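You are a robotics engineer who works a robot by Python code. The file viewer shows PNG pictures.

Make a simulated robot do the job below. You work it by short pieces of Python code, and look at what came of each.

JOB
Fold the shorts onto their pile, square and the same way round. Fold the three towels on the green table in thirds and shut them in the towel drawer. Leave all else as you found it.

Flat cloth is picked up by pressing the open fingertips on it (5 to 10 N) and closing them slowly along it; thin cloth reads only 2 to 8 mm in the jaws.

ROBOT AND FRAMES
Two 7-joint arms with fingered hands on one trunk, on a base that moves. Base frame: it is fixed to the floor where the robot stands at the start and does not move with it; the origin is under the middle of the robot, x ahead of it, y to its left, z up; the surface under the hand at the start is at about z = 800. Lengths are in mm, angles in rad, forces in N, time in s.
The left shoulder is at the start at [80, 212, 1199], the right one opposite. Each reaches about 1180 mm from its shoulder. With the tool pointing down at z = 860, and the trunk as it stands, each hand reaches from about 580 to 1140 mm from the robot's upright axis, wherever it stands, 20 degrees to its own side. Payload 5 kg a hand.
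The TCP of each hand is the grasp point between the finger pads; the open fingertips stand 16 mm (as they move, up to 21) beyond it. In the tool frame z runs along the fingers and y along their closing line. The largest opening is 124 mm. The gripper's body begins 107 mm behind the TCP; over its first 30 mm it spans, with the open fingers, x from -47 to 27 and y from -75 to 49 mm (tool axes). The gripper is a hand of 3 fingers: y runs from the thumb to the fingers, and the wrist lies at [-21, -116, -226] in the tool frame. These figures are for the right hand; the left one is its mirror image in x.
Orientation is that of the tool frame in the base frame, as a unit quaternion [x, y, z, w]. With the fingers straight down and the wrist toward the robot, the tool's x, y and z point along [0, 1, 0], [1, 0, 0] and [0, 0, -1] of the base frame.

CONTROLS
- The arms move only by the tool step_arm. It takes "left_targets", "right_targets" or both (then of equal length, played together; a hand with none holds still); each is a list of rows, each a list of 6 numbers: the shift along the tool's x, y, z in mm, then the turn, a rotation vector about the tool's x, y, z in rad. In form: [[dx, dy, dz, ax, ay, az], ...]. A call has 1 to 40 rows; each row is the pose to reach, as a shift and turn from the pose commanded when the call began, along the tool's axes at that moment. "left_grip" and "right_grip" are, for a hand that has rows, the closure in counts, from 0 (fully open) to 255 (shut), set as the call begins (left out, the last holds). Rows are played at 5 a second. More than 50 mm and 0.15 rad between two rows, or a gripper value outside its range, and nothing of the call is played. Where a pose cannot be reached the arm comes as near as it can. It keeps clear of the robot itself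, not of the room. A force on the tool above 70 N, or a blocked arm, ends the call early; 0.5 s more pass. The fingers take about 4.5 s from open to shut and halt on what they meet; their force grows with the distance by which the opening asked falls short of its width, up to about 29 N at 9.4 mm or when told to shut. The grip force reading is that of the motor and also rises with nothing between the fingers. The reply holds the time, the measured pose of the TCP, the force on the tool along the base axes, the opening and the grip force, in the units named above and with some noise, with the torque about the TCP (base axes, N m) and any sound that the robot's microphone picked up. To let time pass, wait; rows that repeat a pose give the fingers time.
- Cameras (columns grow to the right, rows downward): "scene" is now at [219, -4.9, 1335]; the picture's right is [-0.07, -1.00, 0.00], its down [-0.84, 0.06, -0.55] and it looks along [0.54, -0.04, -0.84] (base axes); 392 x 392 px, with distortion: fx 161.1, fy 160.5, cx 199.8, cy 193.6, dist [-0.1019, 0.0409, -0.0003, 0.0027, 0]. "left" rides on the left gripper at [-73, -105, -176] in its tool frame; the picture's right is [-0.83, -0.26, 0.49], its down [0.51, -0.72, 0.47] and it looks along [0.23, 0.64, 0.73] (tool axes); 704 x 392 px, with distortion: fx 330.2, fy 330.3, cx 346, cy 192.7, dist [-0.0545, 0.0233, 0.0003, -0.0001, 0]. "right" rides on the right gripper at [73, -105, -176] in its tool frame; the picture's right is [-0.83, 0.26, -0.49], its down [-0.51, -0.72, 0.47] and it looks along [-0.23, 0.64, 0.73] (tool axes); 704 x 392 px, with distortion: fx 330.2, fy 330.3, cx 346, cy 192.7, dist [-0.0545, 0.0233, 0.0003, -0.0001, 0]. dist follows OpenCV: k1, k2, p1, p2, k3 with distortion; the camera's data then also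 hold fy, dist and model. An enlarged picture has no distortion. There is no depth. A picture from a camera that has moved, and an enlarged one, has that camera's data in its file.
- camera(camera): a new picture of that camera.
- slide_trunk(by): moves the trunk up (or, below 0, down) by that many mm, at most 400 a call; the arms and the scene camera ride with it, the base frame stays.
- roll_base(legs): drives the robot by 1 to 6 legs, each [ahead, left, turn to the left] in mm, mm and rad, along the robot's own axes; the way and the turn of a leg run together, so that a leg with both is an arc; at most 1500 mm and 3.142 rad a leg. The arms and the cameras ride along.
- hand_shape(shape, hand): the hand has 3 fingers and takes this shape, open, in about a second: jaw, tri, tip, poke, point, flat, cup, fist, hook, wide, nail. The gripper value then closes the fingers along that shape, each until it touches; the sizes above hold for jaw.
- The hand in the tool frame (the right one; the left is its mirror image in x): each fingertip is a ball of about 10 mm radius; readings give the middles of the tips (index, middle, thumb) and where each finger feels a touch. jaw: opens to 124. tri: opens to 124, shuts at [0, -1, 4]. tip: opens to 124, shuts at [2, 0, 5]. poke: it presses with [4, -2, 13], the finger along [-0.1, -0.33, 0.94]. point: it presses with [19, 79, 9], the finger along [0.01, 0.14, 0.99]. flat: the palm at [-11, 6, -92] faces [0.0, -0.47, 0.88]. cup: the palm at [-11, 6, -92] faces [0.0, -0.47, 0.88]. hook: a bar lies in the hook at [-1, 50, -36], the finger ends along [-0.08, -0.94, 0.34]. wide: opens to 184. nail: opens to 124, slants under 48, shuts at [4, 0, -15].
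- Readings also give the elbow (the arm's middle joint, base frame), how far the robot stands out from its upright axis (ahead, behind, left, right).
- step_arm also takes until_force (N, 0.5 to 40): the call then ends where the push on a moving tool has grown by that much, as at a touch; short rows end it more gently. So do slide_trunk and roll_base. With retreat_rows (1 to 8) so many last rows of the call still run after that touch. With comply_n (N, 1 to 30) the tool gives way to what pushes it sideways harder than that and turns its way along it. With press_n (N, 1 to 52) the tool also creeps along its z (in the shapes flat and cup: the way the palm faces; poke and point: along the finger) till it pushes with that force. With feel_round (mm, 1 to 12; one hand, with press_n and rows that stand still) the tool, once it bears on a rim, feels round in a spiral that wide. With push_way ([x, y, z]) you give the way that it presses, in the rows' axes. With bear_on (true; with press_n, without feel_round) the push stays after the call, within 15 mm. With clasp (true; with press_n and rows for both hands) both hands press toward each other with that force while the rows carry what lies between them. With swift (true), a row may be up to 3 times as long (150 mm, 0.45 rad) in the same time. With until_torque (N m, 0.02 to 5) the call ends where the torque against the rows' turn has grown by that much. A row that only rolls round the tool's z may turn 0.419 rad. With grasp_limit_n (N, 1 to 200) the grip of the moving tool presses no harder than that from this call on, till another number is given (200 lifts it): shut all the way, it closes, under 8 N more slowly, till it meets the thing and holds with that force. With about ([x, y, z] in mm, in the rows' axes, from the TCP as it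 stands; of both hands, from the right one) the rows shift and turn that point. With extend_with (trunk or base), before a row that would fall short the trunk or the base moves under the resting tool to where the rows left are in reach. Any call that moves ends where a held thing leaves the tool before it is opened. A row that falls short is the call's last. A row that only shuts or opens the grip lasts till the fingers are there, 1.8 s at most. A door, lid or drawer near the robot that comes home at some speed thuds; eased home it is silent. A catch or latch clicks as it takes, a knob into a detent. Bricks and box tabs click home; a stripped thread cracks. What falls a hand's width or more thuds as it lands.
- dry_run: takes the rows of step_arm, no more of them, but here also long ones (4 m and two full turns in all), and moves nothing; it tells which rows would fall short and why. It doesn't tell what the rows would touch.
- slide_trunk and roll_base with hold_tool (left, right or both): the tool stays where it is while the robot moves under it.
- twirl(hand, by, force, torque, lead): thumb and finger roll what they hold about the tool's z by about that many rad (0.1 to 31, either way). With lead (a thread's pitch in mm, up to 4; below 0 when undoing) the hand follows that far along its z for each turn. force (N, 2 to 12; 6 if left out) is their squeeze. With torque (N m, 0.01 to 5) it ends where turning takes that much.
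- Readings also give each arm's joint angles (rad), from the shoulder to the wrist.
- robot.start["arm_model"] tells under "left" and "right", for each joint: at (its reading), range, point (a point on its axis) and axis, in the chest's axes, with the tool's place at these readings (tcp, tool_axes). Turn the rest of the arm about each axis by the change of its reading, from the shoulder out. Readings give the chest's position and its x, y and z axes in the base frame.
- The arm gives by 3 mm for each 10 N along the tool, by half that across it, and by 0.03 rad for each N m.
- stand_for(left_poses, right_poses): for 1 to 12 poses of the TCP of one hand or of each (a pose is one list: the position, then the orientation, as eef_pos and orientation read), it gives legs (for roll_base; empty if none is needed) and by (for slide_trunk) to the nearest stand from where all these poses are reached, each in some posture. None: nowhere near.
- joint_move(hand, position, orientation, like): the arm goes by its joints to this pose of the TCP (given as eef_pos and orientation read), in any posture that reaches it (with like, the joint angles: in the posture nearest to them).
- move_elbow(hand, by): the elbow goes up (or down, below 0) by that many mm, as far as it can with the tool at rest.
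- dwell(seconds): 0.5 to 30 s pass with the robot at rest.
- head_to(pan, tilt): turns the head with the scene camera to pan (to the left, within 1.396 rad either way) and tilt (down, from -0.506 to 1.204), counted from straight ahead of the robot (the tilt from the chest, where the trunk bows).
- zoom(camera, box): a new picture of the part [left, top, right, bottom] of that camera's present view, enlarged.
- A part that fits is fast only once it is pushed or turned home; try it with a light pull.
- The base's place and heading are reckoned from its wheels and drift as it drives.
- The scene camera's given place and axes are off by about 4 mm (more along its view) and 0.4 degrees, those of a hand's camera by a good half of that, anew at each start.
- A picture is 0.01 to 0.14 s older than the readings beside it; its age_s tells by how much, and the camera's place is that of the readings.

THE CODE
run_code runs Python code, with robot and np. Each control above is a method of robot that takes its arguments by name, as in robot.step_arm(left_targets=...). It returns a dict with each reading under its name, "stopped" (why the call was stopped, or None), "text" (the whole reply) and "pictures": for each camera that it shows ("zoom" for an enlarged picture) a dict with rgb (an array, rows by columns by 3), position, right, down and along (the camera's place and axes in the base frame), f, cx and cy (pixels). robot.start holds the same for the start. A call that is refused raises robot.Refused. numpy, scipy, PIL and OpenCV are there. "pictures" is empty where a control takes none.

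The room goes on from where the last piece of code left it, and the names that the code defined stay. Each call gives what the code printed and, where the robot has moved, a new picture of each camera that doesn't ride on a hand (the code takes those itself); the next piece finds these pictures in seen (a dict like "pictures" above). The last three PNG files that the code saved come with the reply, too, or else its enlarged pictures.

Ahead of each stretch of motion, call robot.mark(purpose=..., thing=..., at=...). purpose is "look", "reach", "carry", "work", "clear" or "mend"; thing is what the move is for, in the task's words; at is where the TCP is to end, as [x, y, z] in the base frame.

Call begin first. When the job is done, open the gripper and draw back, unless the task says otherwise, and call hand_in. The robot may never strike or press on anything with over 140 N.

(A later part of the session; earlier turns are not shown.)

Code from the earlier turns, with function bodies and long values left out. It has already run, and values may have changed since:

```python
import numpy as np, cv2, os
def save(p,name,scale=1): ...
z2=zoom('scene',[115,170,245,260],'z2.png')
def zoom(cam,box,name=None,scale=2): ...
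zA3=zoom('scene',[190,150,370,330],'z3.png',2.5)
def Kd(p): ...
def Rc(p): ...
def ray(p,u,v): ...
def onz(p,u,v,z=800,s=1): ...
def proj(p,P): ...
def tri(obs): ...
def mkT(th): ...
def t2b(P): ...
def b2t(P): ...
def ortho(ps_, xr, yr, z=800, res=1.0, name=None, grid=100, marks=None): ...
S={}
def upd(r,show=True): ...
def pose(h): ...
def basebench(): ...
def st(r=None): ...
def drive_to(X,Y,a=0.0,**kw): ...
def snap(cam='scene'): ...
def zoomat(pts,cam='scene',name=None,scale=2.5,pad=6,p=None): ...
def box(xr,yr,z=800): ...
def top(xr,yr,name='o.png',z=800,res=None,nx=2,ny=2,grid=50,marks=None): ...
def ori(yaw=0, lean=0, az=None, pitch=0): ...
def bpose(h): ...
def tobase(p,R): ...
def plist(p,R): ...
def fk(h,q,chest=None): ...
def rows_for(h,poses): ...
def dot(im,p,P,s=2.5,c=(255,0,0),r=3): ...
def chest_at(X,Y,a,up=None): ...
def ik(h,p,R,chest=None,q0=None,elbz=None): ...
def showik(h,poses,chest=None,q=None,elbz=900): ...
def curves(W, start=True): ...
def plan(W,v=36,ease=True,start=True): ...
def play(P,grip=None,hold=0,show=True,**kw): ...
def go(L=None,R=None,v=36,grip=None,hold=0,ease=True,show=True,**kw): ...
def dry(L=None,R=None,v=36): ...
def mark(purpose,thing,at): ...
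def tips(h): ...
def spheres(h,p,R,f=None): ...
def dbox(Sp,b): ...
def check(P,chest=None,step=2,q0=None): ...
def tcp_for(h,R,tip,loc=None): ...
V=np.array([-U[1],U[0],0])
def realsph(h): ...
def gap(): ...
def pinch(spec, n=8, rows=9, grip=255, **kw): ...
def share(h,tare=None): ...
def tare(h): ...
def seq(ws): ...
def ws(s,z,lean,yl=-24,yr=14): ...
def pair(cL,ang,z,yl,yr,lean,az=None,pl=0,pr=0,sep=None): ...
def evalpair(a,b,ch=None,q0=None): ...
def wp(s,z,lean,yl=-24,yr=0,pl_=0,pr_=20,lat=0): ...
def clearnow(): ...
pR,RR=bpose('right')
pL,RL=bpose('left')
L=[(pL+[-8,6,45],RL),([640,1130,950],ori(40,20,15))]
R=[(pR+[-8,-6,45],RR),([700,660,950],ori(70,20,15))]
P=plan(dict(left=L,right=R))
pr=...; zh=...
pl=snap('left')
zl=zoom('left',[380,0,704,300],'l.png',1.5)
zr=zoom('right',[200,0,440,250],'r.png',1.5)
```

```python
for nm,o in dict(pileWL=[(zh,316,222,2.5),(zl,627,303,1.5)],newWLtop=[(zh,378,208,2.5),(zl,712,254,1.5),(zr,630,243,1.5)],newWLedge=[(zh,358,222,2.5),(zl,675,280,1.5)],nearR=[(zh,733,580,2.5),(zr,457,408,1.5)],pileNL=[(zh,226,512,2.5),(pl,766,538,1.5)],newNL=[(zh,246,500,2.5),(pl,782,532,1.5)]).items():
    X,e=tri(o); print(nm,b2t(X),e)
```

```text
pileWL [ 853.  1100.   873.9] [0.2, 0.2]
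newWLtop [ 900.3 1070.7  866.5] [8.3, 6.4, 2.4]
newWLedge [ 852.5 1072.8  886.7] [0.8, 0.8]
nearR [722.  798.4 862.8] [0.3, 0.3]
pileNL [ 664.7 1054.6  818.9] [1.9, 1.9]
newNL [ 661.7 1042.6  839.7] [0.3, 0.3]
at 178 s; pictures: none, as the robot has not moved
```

```python
O=ori(10,pitch=0)
L=[([790,1060,925],O),([850,1030,895],O),([850,1030,866],O)]
P=plan(dict(left=L)); check(P)
if dry(L):
    mark('work','shorts',[844,1054,850])
    play(P,grip=160,show=False)
    go([([850,1030,842],O)],None,v=6,until_force=1.5,ease=False)
    p,_=bpose('left')
    go([(p+26*V,O)],None,v=7,show=False)
    mark('clear','shorts',[700,1080,960])
    go([(p+27*V+[0,0,55],O),([700,1090,965],ori(10,pitch=10))],None,v=30)
    T=top((600,1100),(700,1220),z=835,nx=1,ny=1,name='o.png')
    zh=zoomat(box((640,1000),(750,1150)),name='z1.png')
    zr=zoom('right',[200,0,440,250],'r.png',1.5)
```

```text
left ik err 0.0 margin 0.45 end elbow [ 313.3 1162.9 1034.1]
dry 10 rows: every row is in reach
STOPPED: stopped in row 2 (left hand): the force on the tool changed by as much as was asked; the commanded pose now lies on the row's line, as far along as the tool got
  > left joints allow a turn about the tool's z of: [1.571, -1.745]
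  > stopped in row 2 (left hand): the force on the tool changed by as much as was asked; the commanded pose now lies on the row's line, as far along as the tool got
L [ 850.2 1030.3  862.2] z [-0.0, -0.0, -1.0] y [0.98, 0.17, -0.0] F [0.  0.5 0.7] w 45.9 gf 0.0 elb [ 314.1 1165.7 1036. ]
R [699.6 660.5 949.4] z [0.33, 0.09, -0.94] y [0.31, 0.93, 0.2] F [ 0.3 -0.3 -0.8] w 43.7 gf 0.0 elb [ 409.4  138.5 1232. ]
t 181.6 base [33.025, 713.997, 0.429] trunk [-494.0, 70.0]
  > left joints allow a turn about the tool's z of: [3.665, -1.745]
L [ 699.6 1089.8  964.5] z [0.17, 0.03, -0.98] y [0.97, 0.18, 0.18] F [-0.4  0.5 -0.5] w 46.2 gf 0.1 elb [ 172.3 1279.  1026. ]
R [699.5 660.4 949.5] z [0.33, 0.09, -0.94] y [0.31, 0.93, 0.2] F [ 0.1 -0.6 -0.6] w 43.7 gf 0.1 elb [ 409.4  138.5 1232. ]
t 185.2 base [33.025, 713.997, 0.429] trunk [-494.0, 70.0]
at 185 s; pictures: scene, o.png, z1.png, r.png
```

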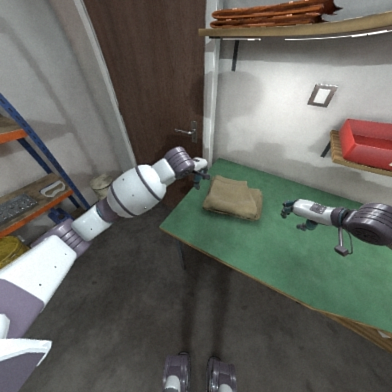

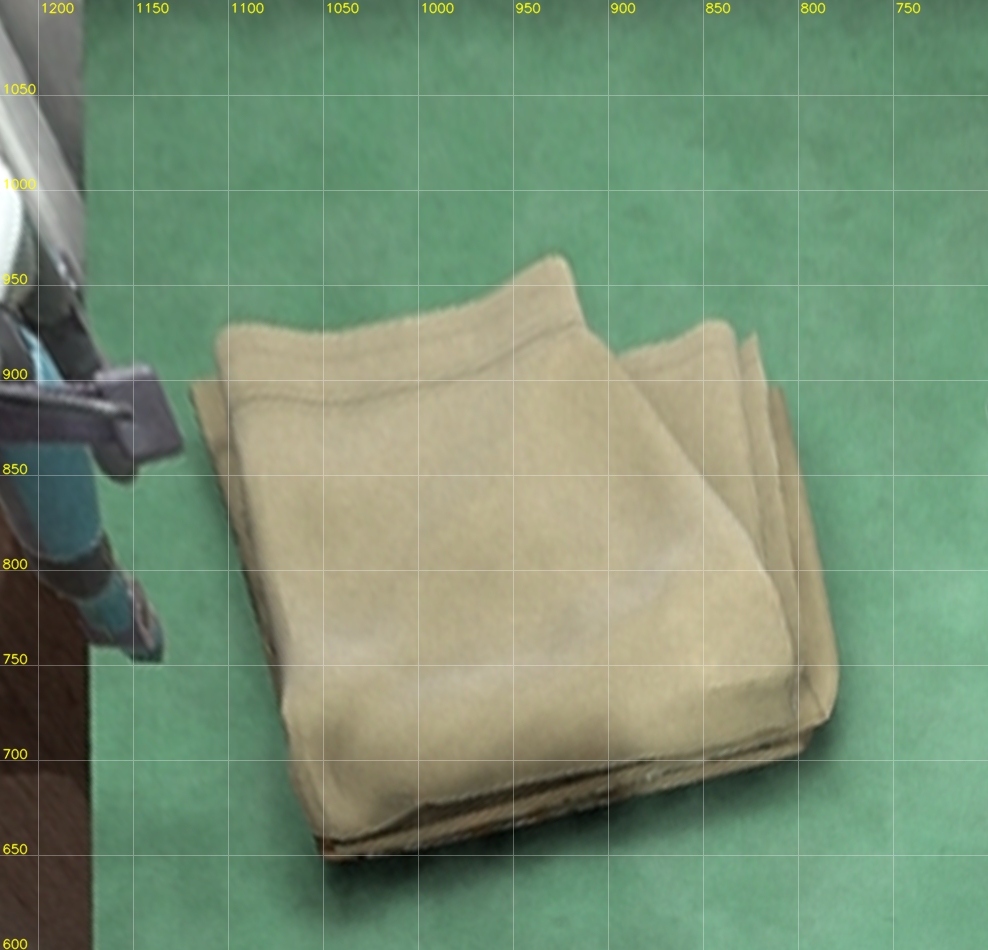

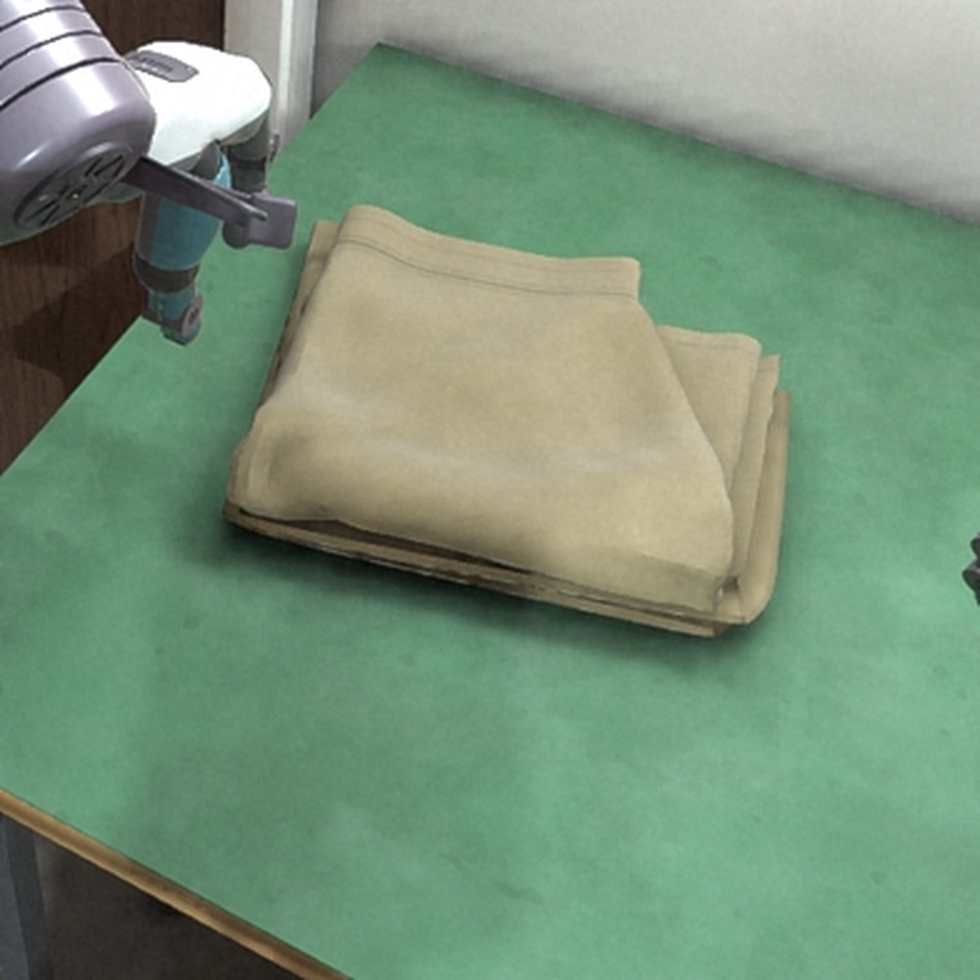

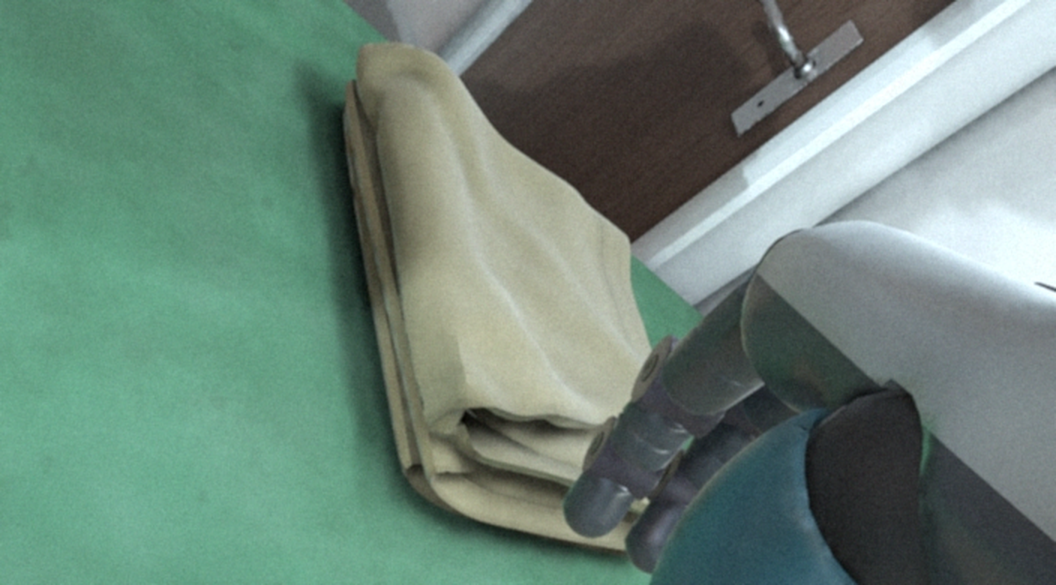

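```python
def r2b(x,y,z):
    bx,by,a=basebench(); return np.array([bx+x*np.cos(a)-y*np.sin(a),by+x*np.sin(a)+y*np.cos(a),z])
hd=np.degrees(basebench()[2])
L=[(r2b(690,330,985),ori(hd-15,pitch=15))]; R=[(r2b(640,-350,985),ori(hd+15,pitch=15))]
P=plan(dict(left=L,right=R)); check(P)
mark('reach','towels',[650,0,900])
if dry(L,R):
    play(P,show=False)
    drive_to(0,-40,0.0)
    upd(robot.head_to(pan=0,tilt=0.85),False)
    T=top((480,1200),(-520,300),z=805,nx=2,ny=2,name='o.png')
```

```text
left ik err 0.0 margin 0.43 end elbow [ -82.1 1380.3 1151.5]
right ik err 0.0 margin 0.28 end elbow [ 417.4  155.9 1182.3]
   arms apart 310
dry 9 rows: every row is in reach
leg [-194.2 -735.3] -0.429
STOPPED: stopped in leg 1: the robot was blocked (the scanner: something stands in an arm's way); the commanded pose is now the measured one
  > stops so far: 1
  > stopped in leg 1: the robot was blocked (the scanner: something stands in an arm's way); the commanded pose is now the measured one
L [686.2 334.2 985.3] z [0.24, -0.07, -0.97] y [0.93, -0.25, 0.25] F [-0.1 -0.   0.1] w 46.2 gf 0.1 elb [ 169.   657.1 1148.1]
R [ 635.7 -345.6  985.1] z [0.25, 0.07, -0.97] y [0.93, 0.25, 0.26] F [-0.2 -0.6 -0.2] w 43.7 gf 0.1 elb [ 113.2 -662.6 1182.9]
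t 198.2 base [0.074, 5.462, -0.002] trunk [-494.0, 70.0]
at 199 s; pictures: scene, o.png
```

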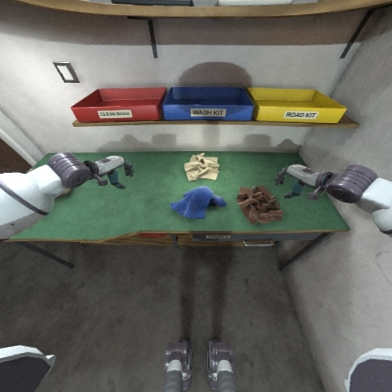

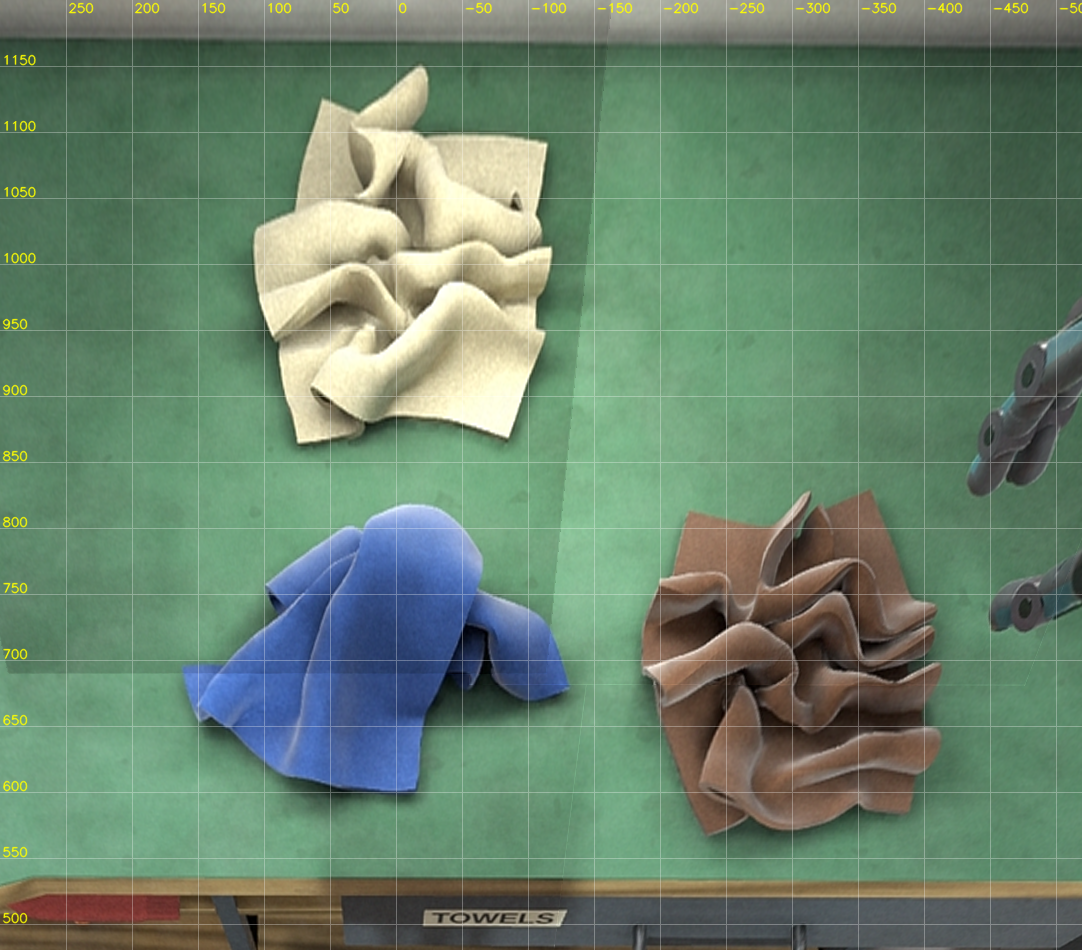

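```python
mark('mend','right elbow near the wall',bpose('right')[0])
upd(robot.move_elbow(hand='right',by=-230))
zc=zoomat(box((850,1150),(-130,130),810),name='z1.png')
zb=zoomat(box((590,820),(-140,170),815),name='z2.png')
zw=zoomat(box((560,830),(-430,-170),815),name='z3.png')
```

```text
> stops so far: 1
L [686.2 334.  985.5] z [0.24, -0.07, -0.97] y [0.93, -0.25, 0.25] F [-0.1 -0.   0.4] w 46.2 gf 0.0 elb [ 169.   657.1 1148.1]
R [ 635.5 -346.   985. ] z [0.25, 0.07, -0.97] y [0.93, 0.25, 0.26] F [ 0.  -0.9 -0.1] w 43.7 gf 0.2 elb [ 107.7 -532.8  962. ]
t 201.4 base [0.074, 5.462, -0.002] trunk [-494.0, 70.0]
at 201 s; pictures: scene, z1.png, z2.png, z3.png
```

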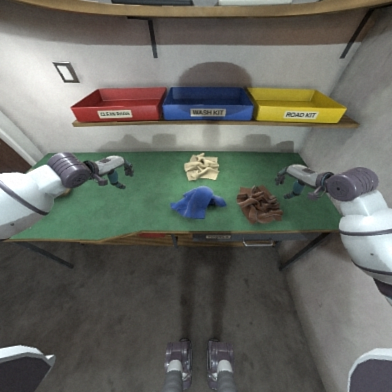

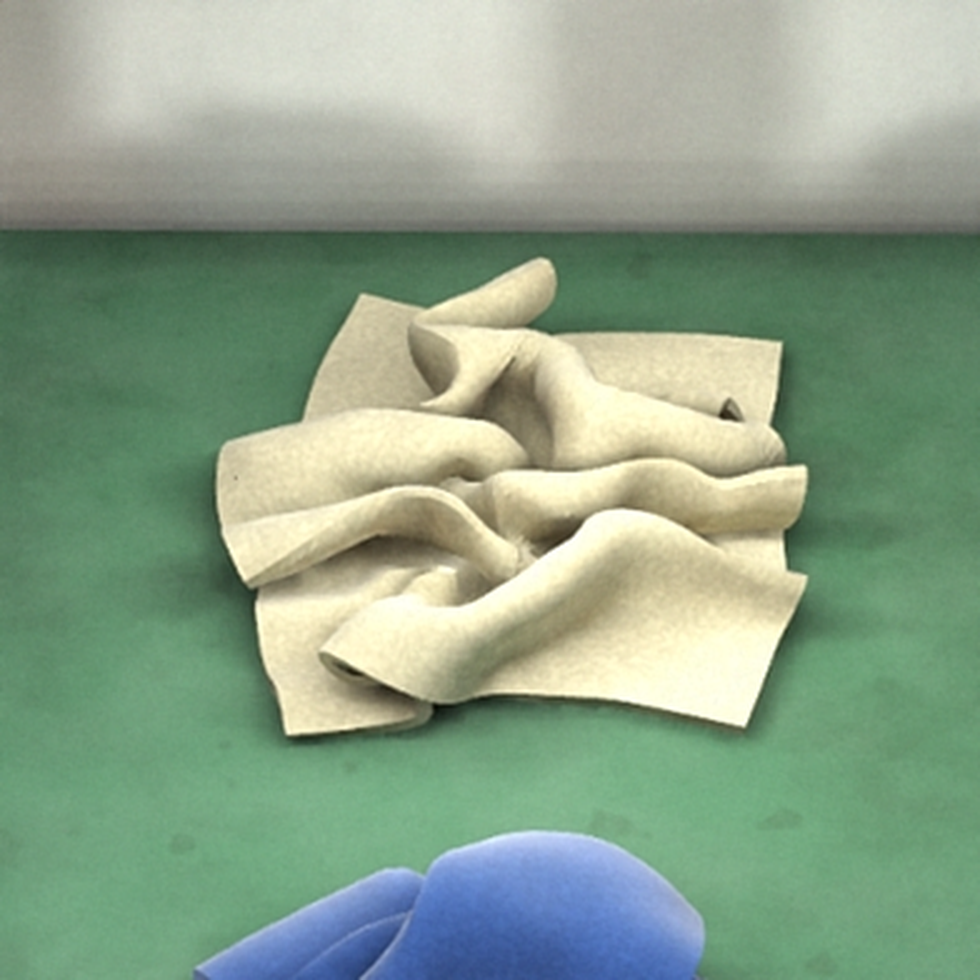

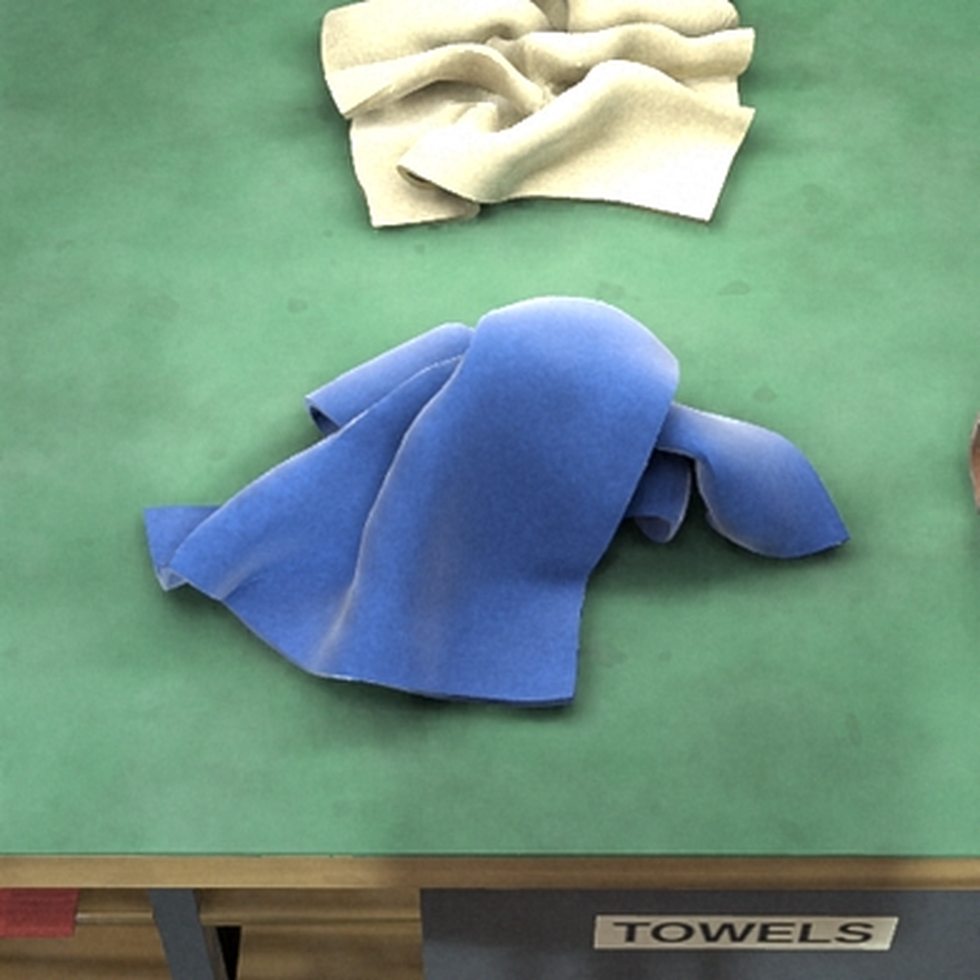

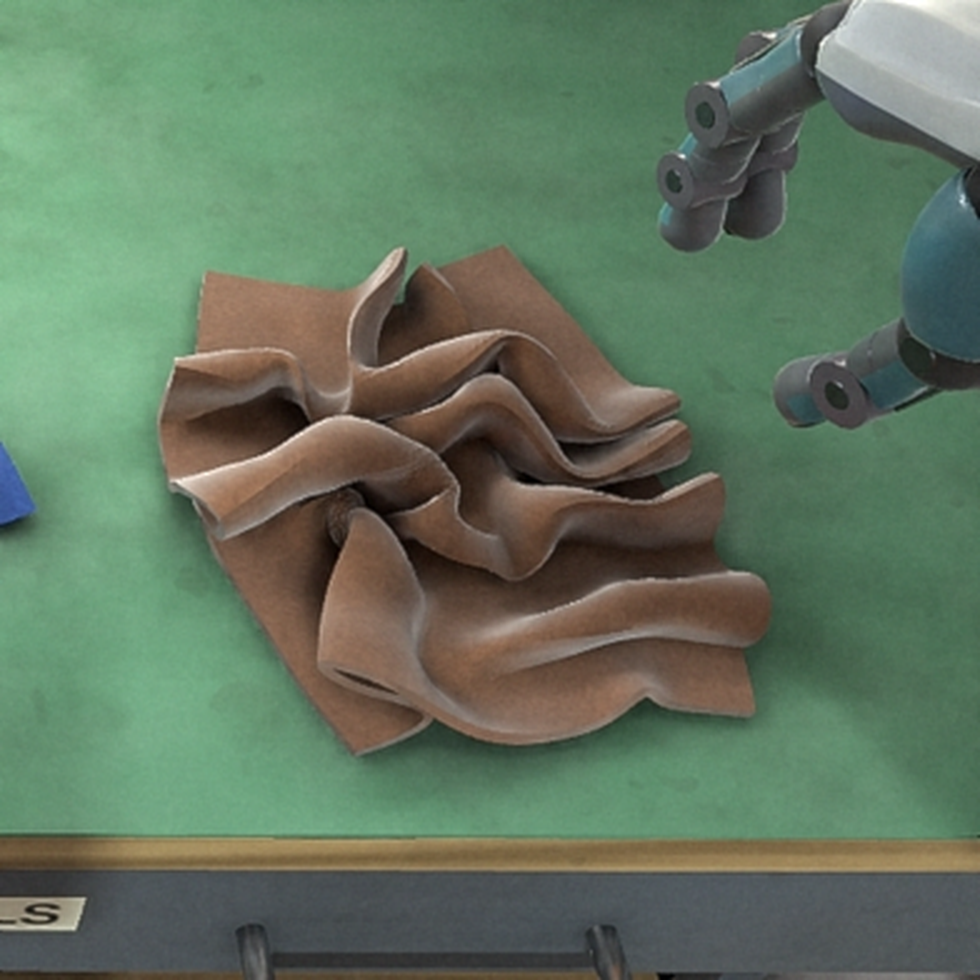

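```python
zd=zoomat([[560,60,760],[560,-600,760],[560,60,600],[480,-600,600]],name='z1.png')
zh2=zoomat([[560,-200,720],[560,-420,720],[480,-200,620],[480,-420,620]],name='z2.png')
pr=snap('right'); save(pr,'r.png',1.5)
```

```text
at 201 s; pictures: z1.png, z2.png, r.png
```

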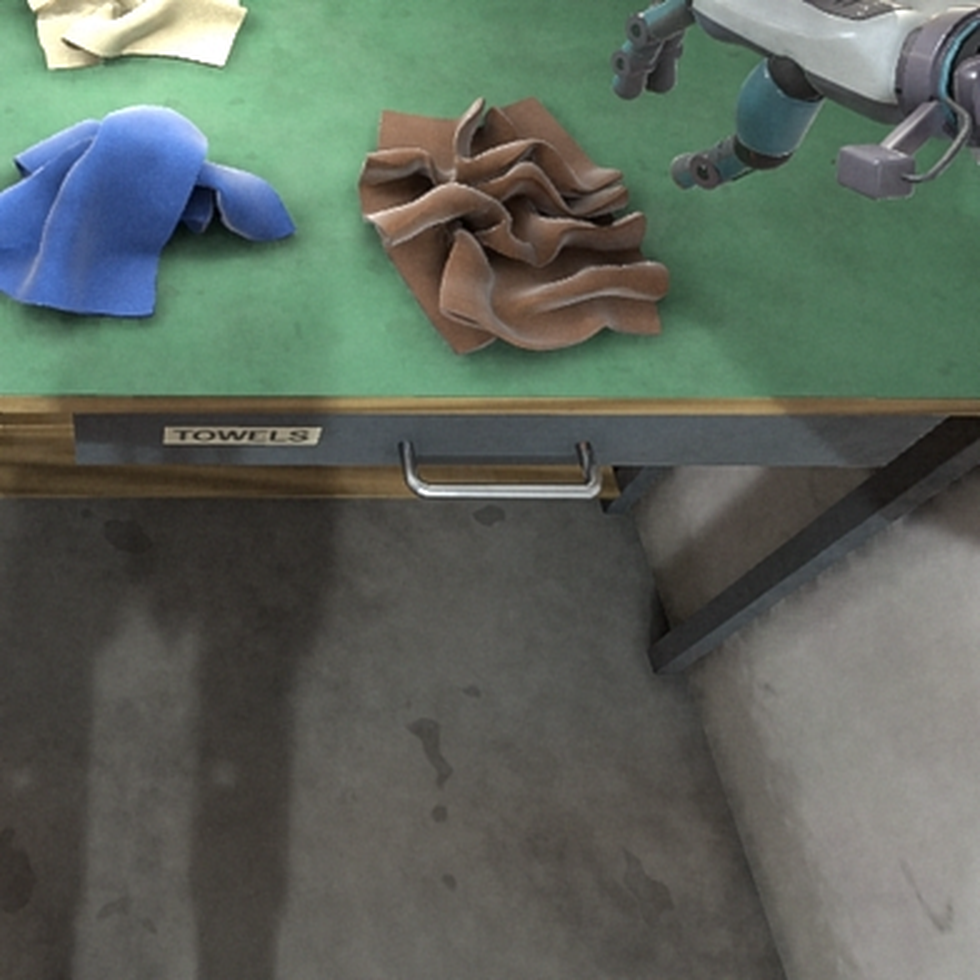

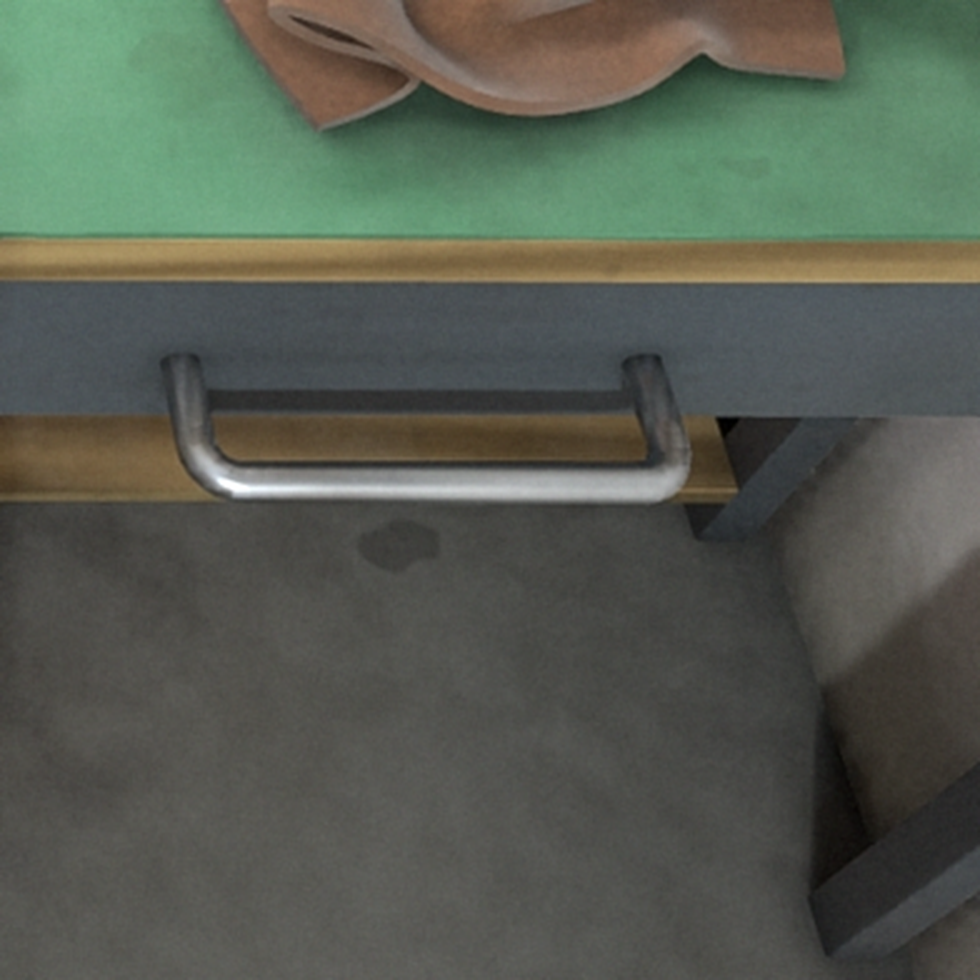

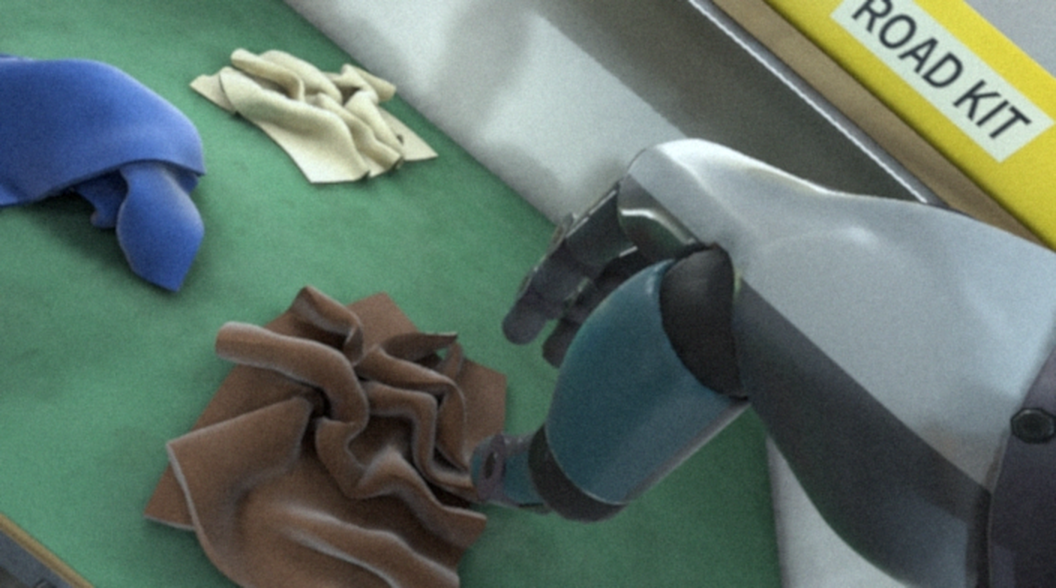

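```python
def onx(p,u,v,X,s=1):
    if s!=1: u=(u+.5)/s-.5; v=(v+.5)/s-.5
    r=b2t(ray(p,u,v)); o=b2t(p['position']); return o+r*(X-o[0])/r[0]
for nm,o in dict(hbaseL=[(z2,223,158),(zA3,496,800,2.5),(zh2,182,365,2.5)],hbaseR=[(z2,300,122),(zA3,732,902,2.5),(zh2,643,365,2.5)],
   barL=[(z2,236,171),(zA3,512,868,2.5),(zh2,232,481,2.5)],frontBL=[(z2,66,240),(zA3,143,668,2.5),(zd,77,464,2.5)],labelTL=[(z2,99,203),(zA3,234,667,2.5),(zd,164,427,2.5)]).items():
    X,e=tri(o); print(nm,b2t(X),e)
print(b2t(zd['position']))
for X in(535,545,555,565):
    print(X,'base',onx(zh2,182,365,X,2.5),onx(zh2,643,365,X,2.5),'front top/bot',onx(zd,75,414,X,2.5),onx(zd,77,464,X,2.5),onx(zd,884,466,X,2.5))
print('edge',b2t(onz(zh2,400,238,802,2.5)),onx(zh2,400,282,533,2.5))
```

```text
hbaseL [ 572.4 -231.5  642.5] [0.6, 1.6, 2.1]
hbaseR [ 580.6 -390.8  626.8] [0.5, 1.7, 1.4]
barL [ 511.7 -227.3  692.9] [2.6, 4.1, 2.3]
frontBL [562.   47.1 631. ] [1.2, 3.4, 2.2]
labelTL [564.9 -24.8 690.5] [0.2, 3.2, 3.2]
[ 180.8    7.5 1463.1]
535 base [ 535.  -208.5  724.9] [ 535.  -343.6  724.6] front top/bot [535.   41.9 777.1] [535.   43.2 694.3] [ 535.  -592.1  689.3]
545 base [ 545.  -214.6  704.1] [ 545.  -353.6  703.8] front top/bot [545.   42.8 757.8] [545.   44.2 672.6] [ 545.  -609.   667.4]
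555 base [ 555.  -220.7  683.2] [ 555.  -363.5  682.9] front top/bot [555.   43.8 738.4] [555.   45.2 650.9] [ 555.  -626.   645.6]
565 base [ 565.  -226.8  662.4] [ 565.  -373.4  662.1] front top/bot [565.   44.8 719. ] [565.   46.2 629.2] [ 565.  -642.9  623.7]
edge [ 534.7 -251.8  802. ] [ 533.  -257.2  780.1]
at 201 s; pictures: none, as the robot has not moved
```

```python
mark('reach','towel drawer',[512,-295,670])
drive_to(-190,5,0.0)
OH=ori(0,pitch=58)
R=[([440,-320,860],ori(5,pitch=40)),([425,-295,715],OH)]
P=plan(dict(right=R)); check(P)
if dry(None,R):
    play(P,grip=160)
    pr=snap('right'); save(pr,'r.png',1.5)
    zh3=zoomat([[560,-200,720],[560,-420,720],[480,-200,620],[480,-420,620]],name='z2.png')
```

```text
leg [-190.1   -0.7] 0.002
  > stops so far: 1
L [499.9 335.4 984.6] z [0.24, -0.07, -0.97] y [0.93, -0.25, 0.25] F [ 0.  -0.2  0.1] w 46.2 gf 0.1 elb [ -18.8  657.1 1148. ]
R [ 450.2 -344.8  984.5] z [0.25, 0.07, -0.97] y [0.93, 0.25, 0.26] F [ 0.4 -0.4 -0.1] w 43.7 gf 0.0 elb [ -77.9 -532.6  961.8]
t 203.6 base [-187.983, 5.96, 0.001] trunk [-494.0, 70.0]
right ik err 0.0 margin 0.32 end elbow [-254.1 -319.3  856. ]
dry 10 rows: every row is in reach
  > right joints allow a turn about the tool's z of: [0.349, -1.745]
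  > stops so far: 1
L [499.3 335.2 985.4] z [0.24, -0.07, -0.97] y [0.93, -0.25, 0.25] F [-0.   0.1  0.5] w 46.2 gf 0.1 elb [ -18.8  657.1 1148. ]
R [ 424.5 -294.3  715. ] z [0.85, 0.0, -0.53] y [0.53, -0.0, 0.85] F [ 0.3 -1.3 -0.9] w 43.7 gf 0.1 elb [-255.4 -319.   856.1]
t 206.0 base [-188.206, 5.952, 0.001] trunk [-494.0, 70.0]
at 206 s; pictures: scene, r.png, z2.png
```

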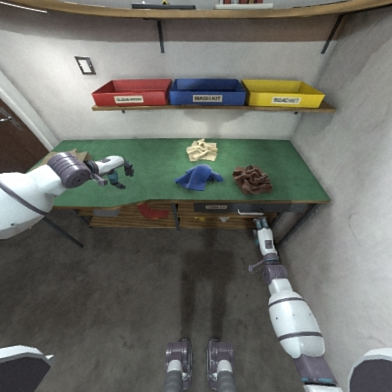

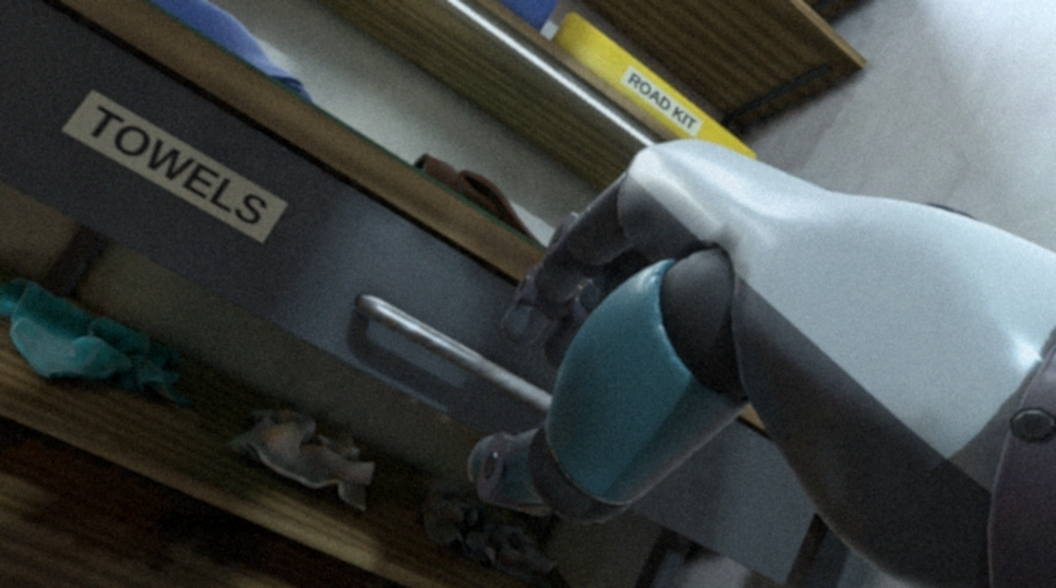

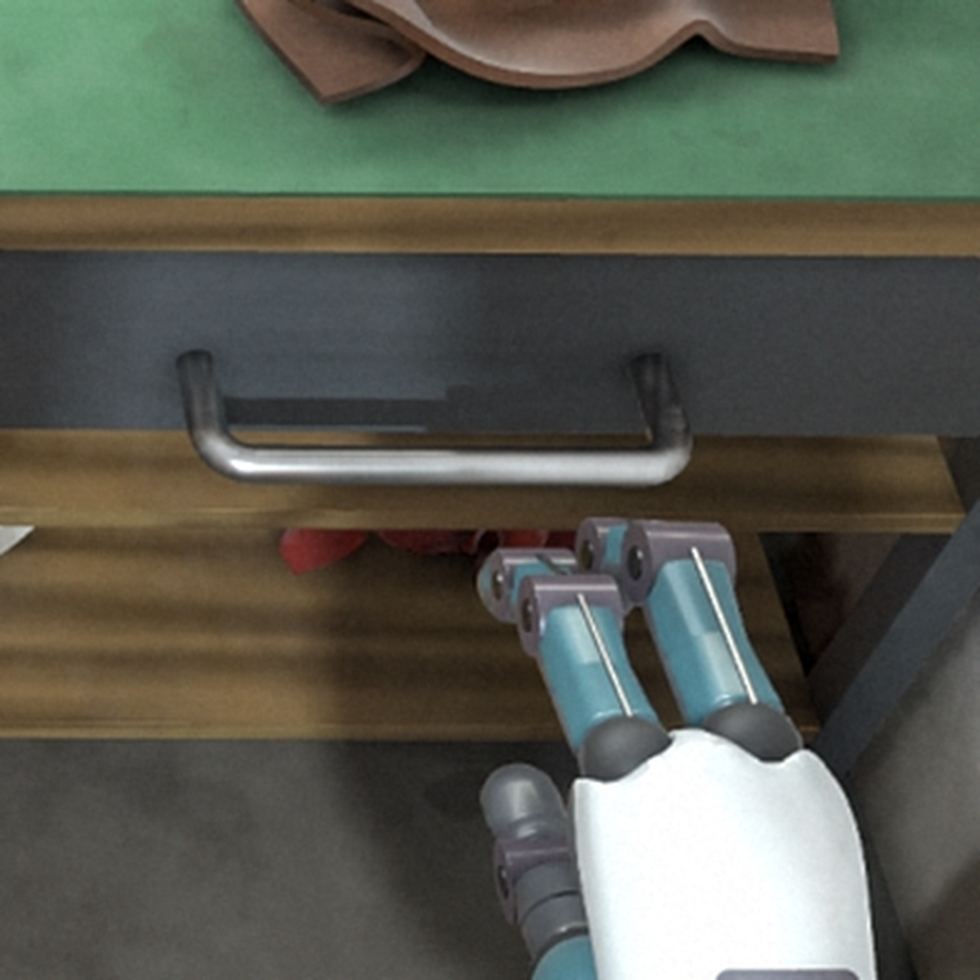

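```python
for nm,o in dict(labelTL=[(pr,92,90,1.5),(zd,164,427,2.5)],labelBR=[(pr,263,242,1.5),(zd,318,446,2.5)],barL=[(pr,378,309,1.5),(zh3,240,464,2.5),(zh2,232,481,2.5)],baseL=[(pr,362,303,1.5),(zh3,196,362,2.5),(zh2,182,365,2.5)]).items():
    X,e=tri(o); print(nm,b2t(X),e)
# bar line: intersect planes
def plane(p,a,b,s):
    r1=b2t(ray(p,(a[0]+.5)/s-.5,(a[1]+.5)/s-.5)); r2=b2t(ray(p,(b[0]+.5)/s-.5,(b[1]+.5)/s-.5)); n=np.cross(r1,r2); n/=np.linalg.norm(n); return n,n@b2t(p['position'])
n1,d1=plane(pr,(390,316),(545,401),1.5); n2,d2=plane(zh3,(260,464),(630,467),2.5)
print(np.linalg.solve(np.array([n1,n2,[0,1,0]]),[d1,d2,-290]))
```

```text
labelTL [543.1 -25.1 742.5] [1.6, 1.6]
labelBR [ 540.5 -145.3  715.5] [2.1, 2.1]
barL [ 503.1 -221.6  714.1] [3.6, 2.4, 2.4]
baseL [ 540.1 -213.5  712.6] [1.7, 1.1, 1.6]
[ 499.1 -290.   715.6]
at 206 s; pictures: none, as the robot has not moved
```

```python
OH=ori(0,pitch=68)
mark('reach','towel drawer',[505,-281,713])
go(None,[([470,-282,722],OH),([505,-281,713],OH)],v=22,grip=165)
play(dict(right=[(np.array([505,-281,713.]),OH)]*7),grip=255)
print(S['right_fingertips'])
save(snap('right'),'r.png',1.5)
```

```text
> right joints allow a turn about the tool's z of: [1.222, -5.585]
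  > stops so far: 1
L [499.4 335.2 985.1] z [0.24, -0.07, -0.97] y [0.93, -0.25, 0.25] F [-0.4 -0.   0.4] w 46.2 gf 0.0 elb [ -18.8  657.1 1148. ]
R [ 505.4 -281.7  713.2] z [0.93, -0.0, -0.38] y [0.38, 0.0, 0.93] F [ 0.2 -1.8 -1.2] w 43.4 gf 0.1 elb [-164.9 -306.1  837.9]
t 207.6 base [-188.206, 5.952, 0.001] trunk [-494.0, 70.0]
  > right joints allow a turn about the tool's z of: [1.222, -5.585]
  > stops so far: 1
L [499.2 335.3 984.9] z [0.24, -0.07, -0.97] y [0.93, -0.25, 0.25] F [-0.1  0.   0.3] w 46.2 gf 0.0 elb [ -18.8  657.1 1148. ]
R [ 504.8 -281.7  712.8] z [0.93, -0.01, -0.38] y [0.38, 0.0, 0.93] F [ 3.7 -2.3  0.2] w 5.6 gf 29.5 elb [-165.9 -305.7  837.9]
t 209.5 base [-188.206, 5.952, 0.001] trunk [-494.0, 70.0]
[[9.0, 14.4, 4.8], [-16.3, 14.2, 5.0], [-0.1, -14.2, 3.8]]
at 209 s; pictures: scene, r.png
```

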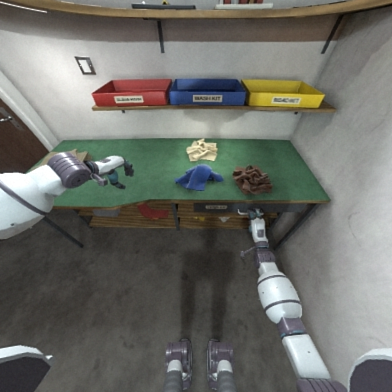

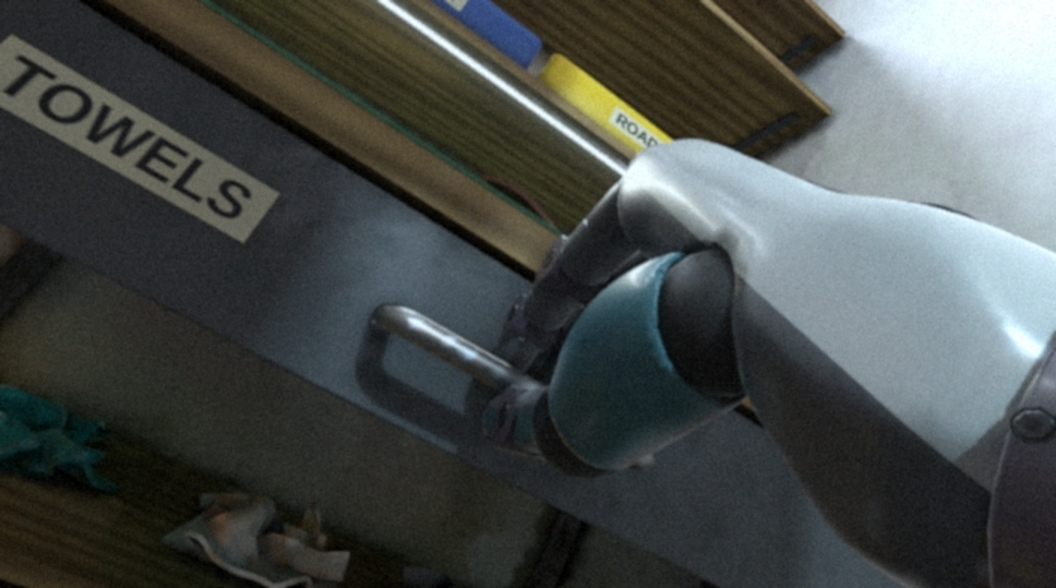

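```python
p,Rr=bpose('right')
mark('work','towel drawer',p+[-320,0,0])
dry(None,[(p+[-360,0,0],Rr)])
r=go(None,[(p+[-40,0,0],Rr)],v=8,until_force=25,comply_n=6)
```

```text
dry 12 rows: every row is in reach
  > right joints allow a turn about the tool's z of: [0.524, -1.92]
  > stops so far: 1
L [499.4 335.4 985.1] z [0.24, -0.07, -0.97] y [0.93, -0.25, 0.25] F [ 0.1 -0.5  0.3] w 46.2 gf 0.2 elb [ -18.8  657.1 1148. ]
R [ 466.4 -281.4  712.5] z [0.93, -0.01, -0.37] y [0.37, 0.0, 0.93] F [3.9 0.9 0.1] w 5.3 gf 29.2 elb [-202.5 -306.6  842. ]
t 211.5 base [-188.206, 5.952, 0.001] trunk [-494.0, 70.0]
at 212 s; pictures: scene
```

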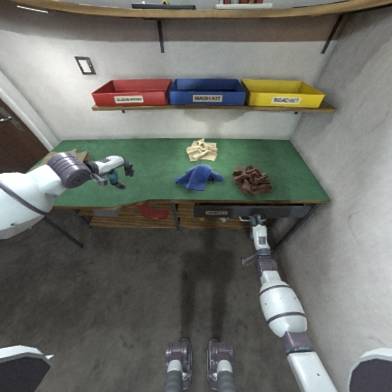

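```python
p,Rr=bpose('right')
r=go(None,[(p+[-170,0,0],Rr)],v=20,comply_n=6,show=False); st(r)
p,Rr=bpose('right')
r=go(None,[(p+[-170,0,0],Rr)],v=8,until_force=10,comply_n=6,ease=False)
zd2=zoomat([[560,80,800],[560,-640,800],[100,80,650],[100,-640,650]],name='z1.png')
```

```text
> right joints allow a turn about the tool's z of: [0.524, -5.061]
  > stops so far: 1
L [499.5 335.5 984.9] z [0.24, -0.07, -0.97] y [0.93, -0.25, 0.25] F [-0.2  0.3  0.1] w 46.2 gf 0.2 elb [ -18.8  657.1 1148. ]
R [ 296.2 -281.1  711.9] z [0.93, -0.0, -0.38] y [0.38, 0.0, 0.93] F [ 4.4  3.2 -0.1] w 5.3 gf 29.3 elb [-351.8 -308.8  891. ]
t 214.0 base [-188.206, 5.952, 0.001] trunk [-494.0, 70.0]
STOPPED: stopped in row 17 (right hand): the force on the tool changed by as much as was asked; the commanded pose now lies on the row's line, as far along as the tool got
  > right joints allow a turn about the tool's z of: [0.698, -4.887]
  > stops so far: 1
  > stopped in row 17 (right hand): the force on the tool changed by as much as was asked; the commanded pose now lies on the row's line, as far along as the tool got
L [498.9 335.2 985.2] z [0.24, -0.07, -0.97] y [0.93, -0.25, 0.25] F [-0.  -0.3  0.4] w 46.2 gf 0.1 elb [ -18.8  657.1 1148. ]
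R [ 175.7 -280.8  711.3] z [0.93, -0.01, -0.38] y [0.38, 0.0, 0.93] F [3.8 1.6 0.5] w 5.3 gf 29.4 elb [-436.4 -308.6  947. ]
t 219.8 base [-188.43, 5.944, 0.001] trunk [-494.0, 70.0]
at 220 s; pictures: scene, z1.png
```

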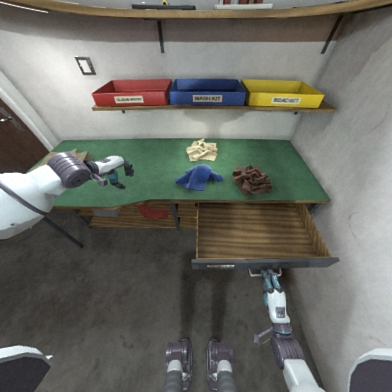

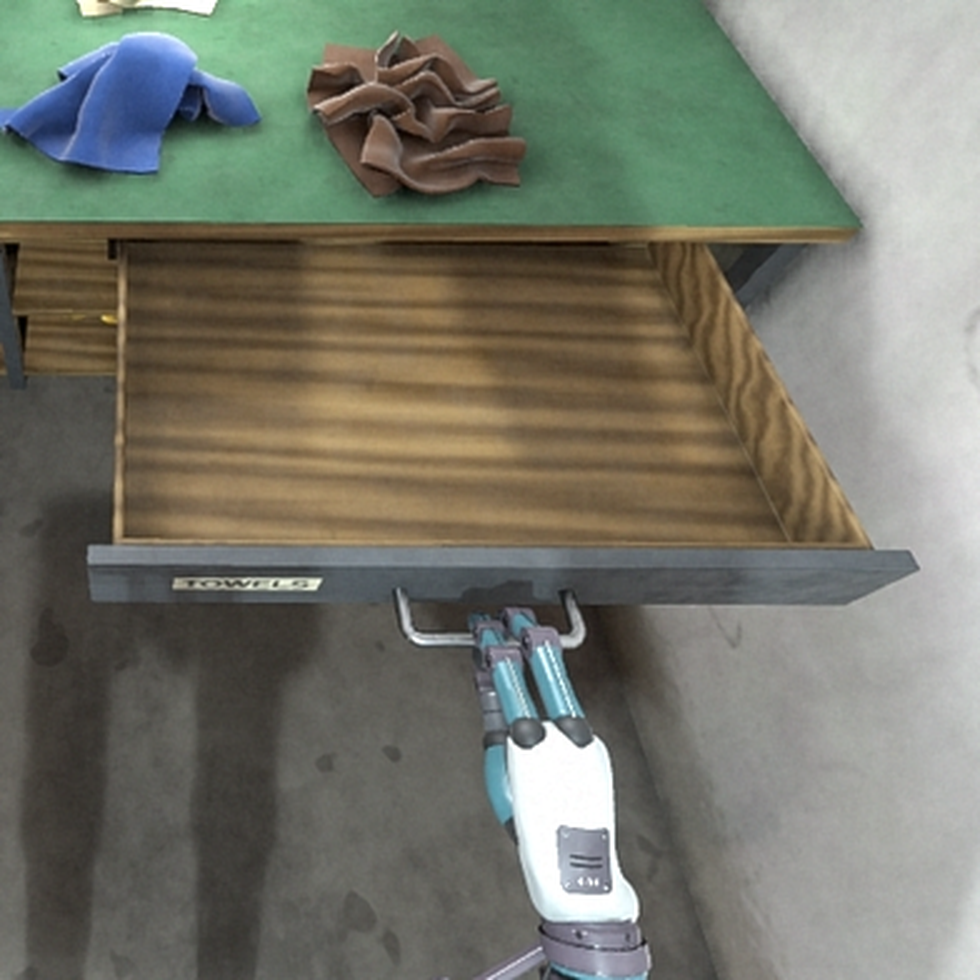

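```python
def ony(p,u,v,Y,s=1):
    if s!=1: u=(u+.5)/s-.5; v=(v+.5)/s-.5
    r=b2t(ray(p,u,v)); o=b2t(p['position']); return o+r*(Y-o[1])/r[1]
print('front top',onx(zd2,918,568,211.5,2.5),onx(zd2,89,562,211.5,2.5),'bottom',onx(zd2,846,603,211.5,2.5),onx(zd2,92,601,211.5,2.5))
for z in(745,755,765):
    a=b2t(onz(zd2,866,548,z,2.5)); print(z,'side top',a,b2t(onz(zd2,700,244,z,2.5)),'left',b2t(onz(zd2,124,540,z,2.5)),'floor',ony(zd2,791,543,a[1],2.5),ony(zd2,660,262,a[1],2.5))
zd3=zoomat([[560,-450,800],[620,-640,800],[450,-450,650],[450,-640,650]],name='z1.png')
zd4=zoomat([[560,100,800],[620,-100,800],[450,100,650],[450,-100,650]],name='z2.png')
```

```text
front top [ 211.5 -596.   775.7] [211.5  42.4 788.9] bottom [ 211.5 -596.8  685.5] [211.5  43.8 690.6]
745 side top [ 236.9 -590.   745. ] [ 550.6 -591.4  745. ] left [243.1  16.5 745. ] floor [ 268.1 -590.   666. ] [ 576.2 -590.   678.7]
755 side top [ 233.5 -581.6  755. ] [ 542.9 -583.1  755. ] left [239.7  16.4 755. ] floor [ 264.2 -581.6  677.1] [ 568.1 -581.6  689.6]
765 side top [ 230.1 -573.3  765. ] [ 535.1 -574.7  765. ] left [236.2  16.3 765. ] floor [ 260.4 -573.3  688.2] [ 560.  -573.3  700.5]
at 220 s; pictures: z1.png, z2.png
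```

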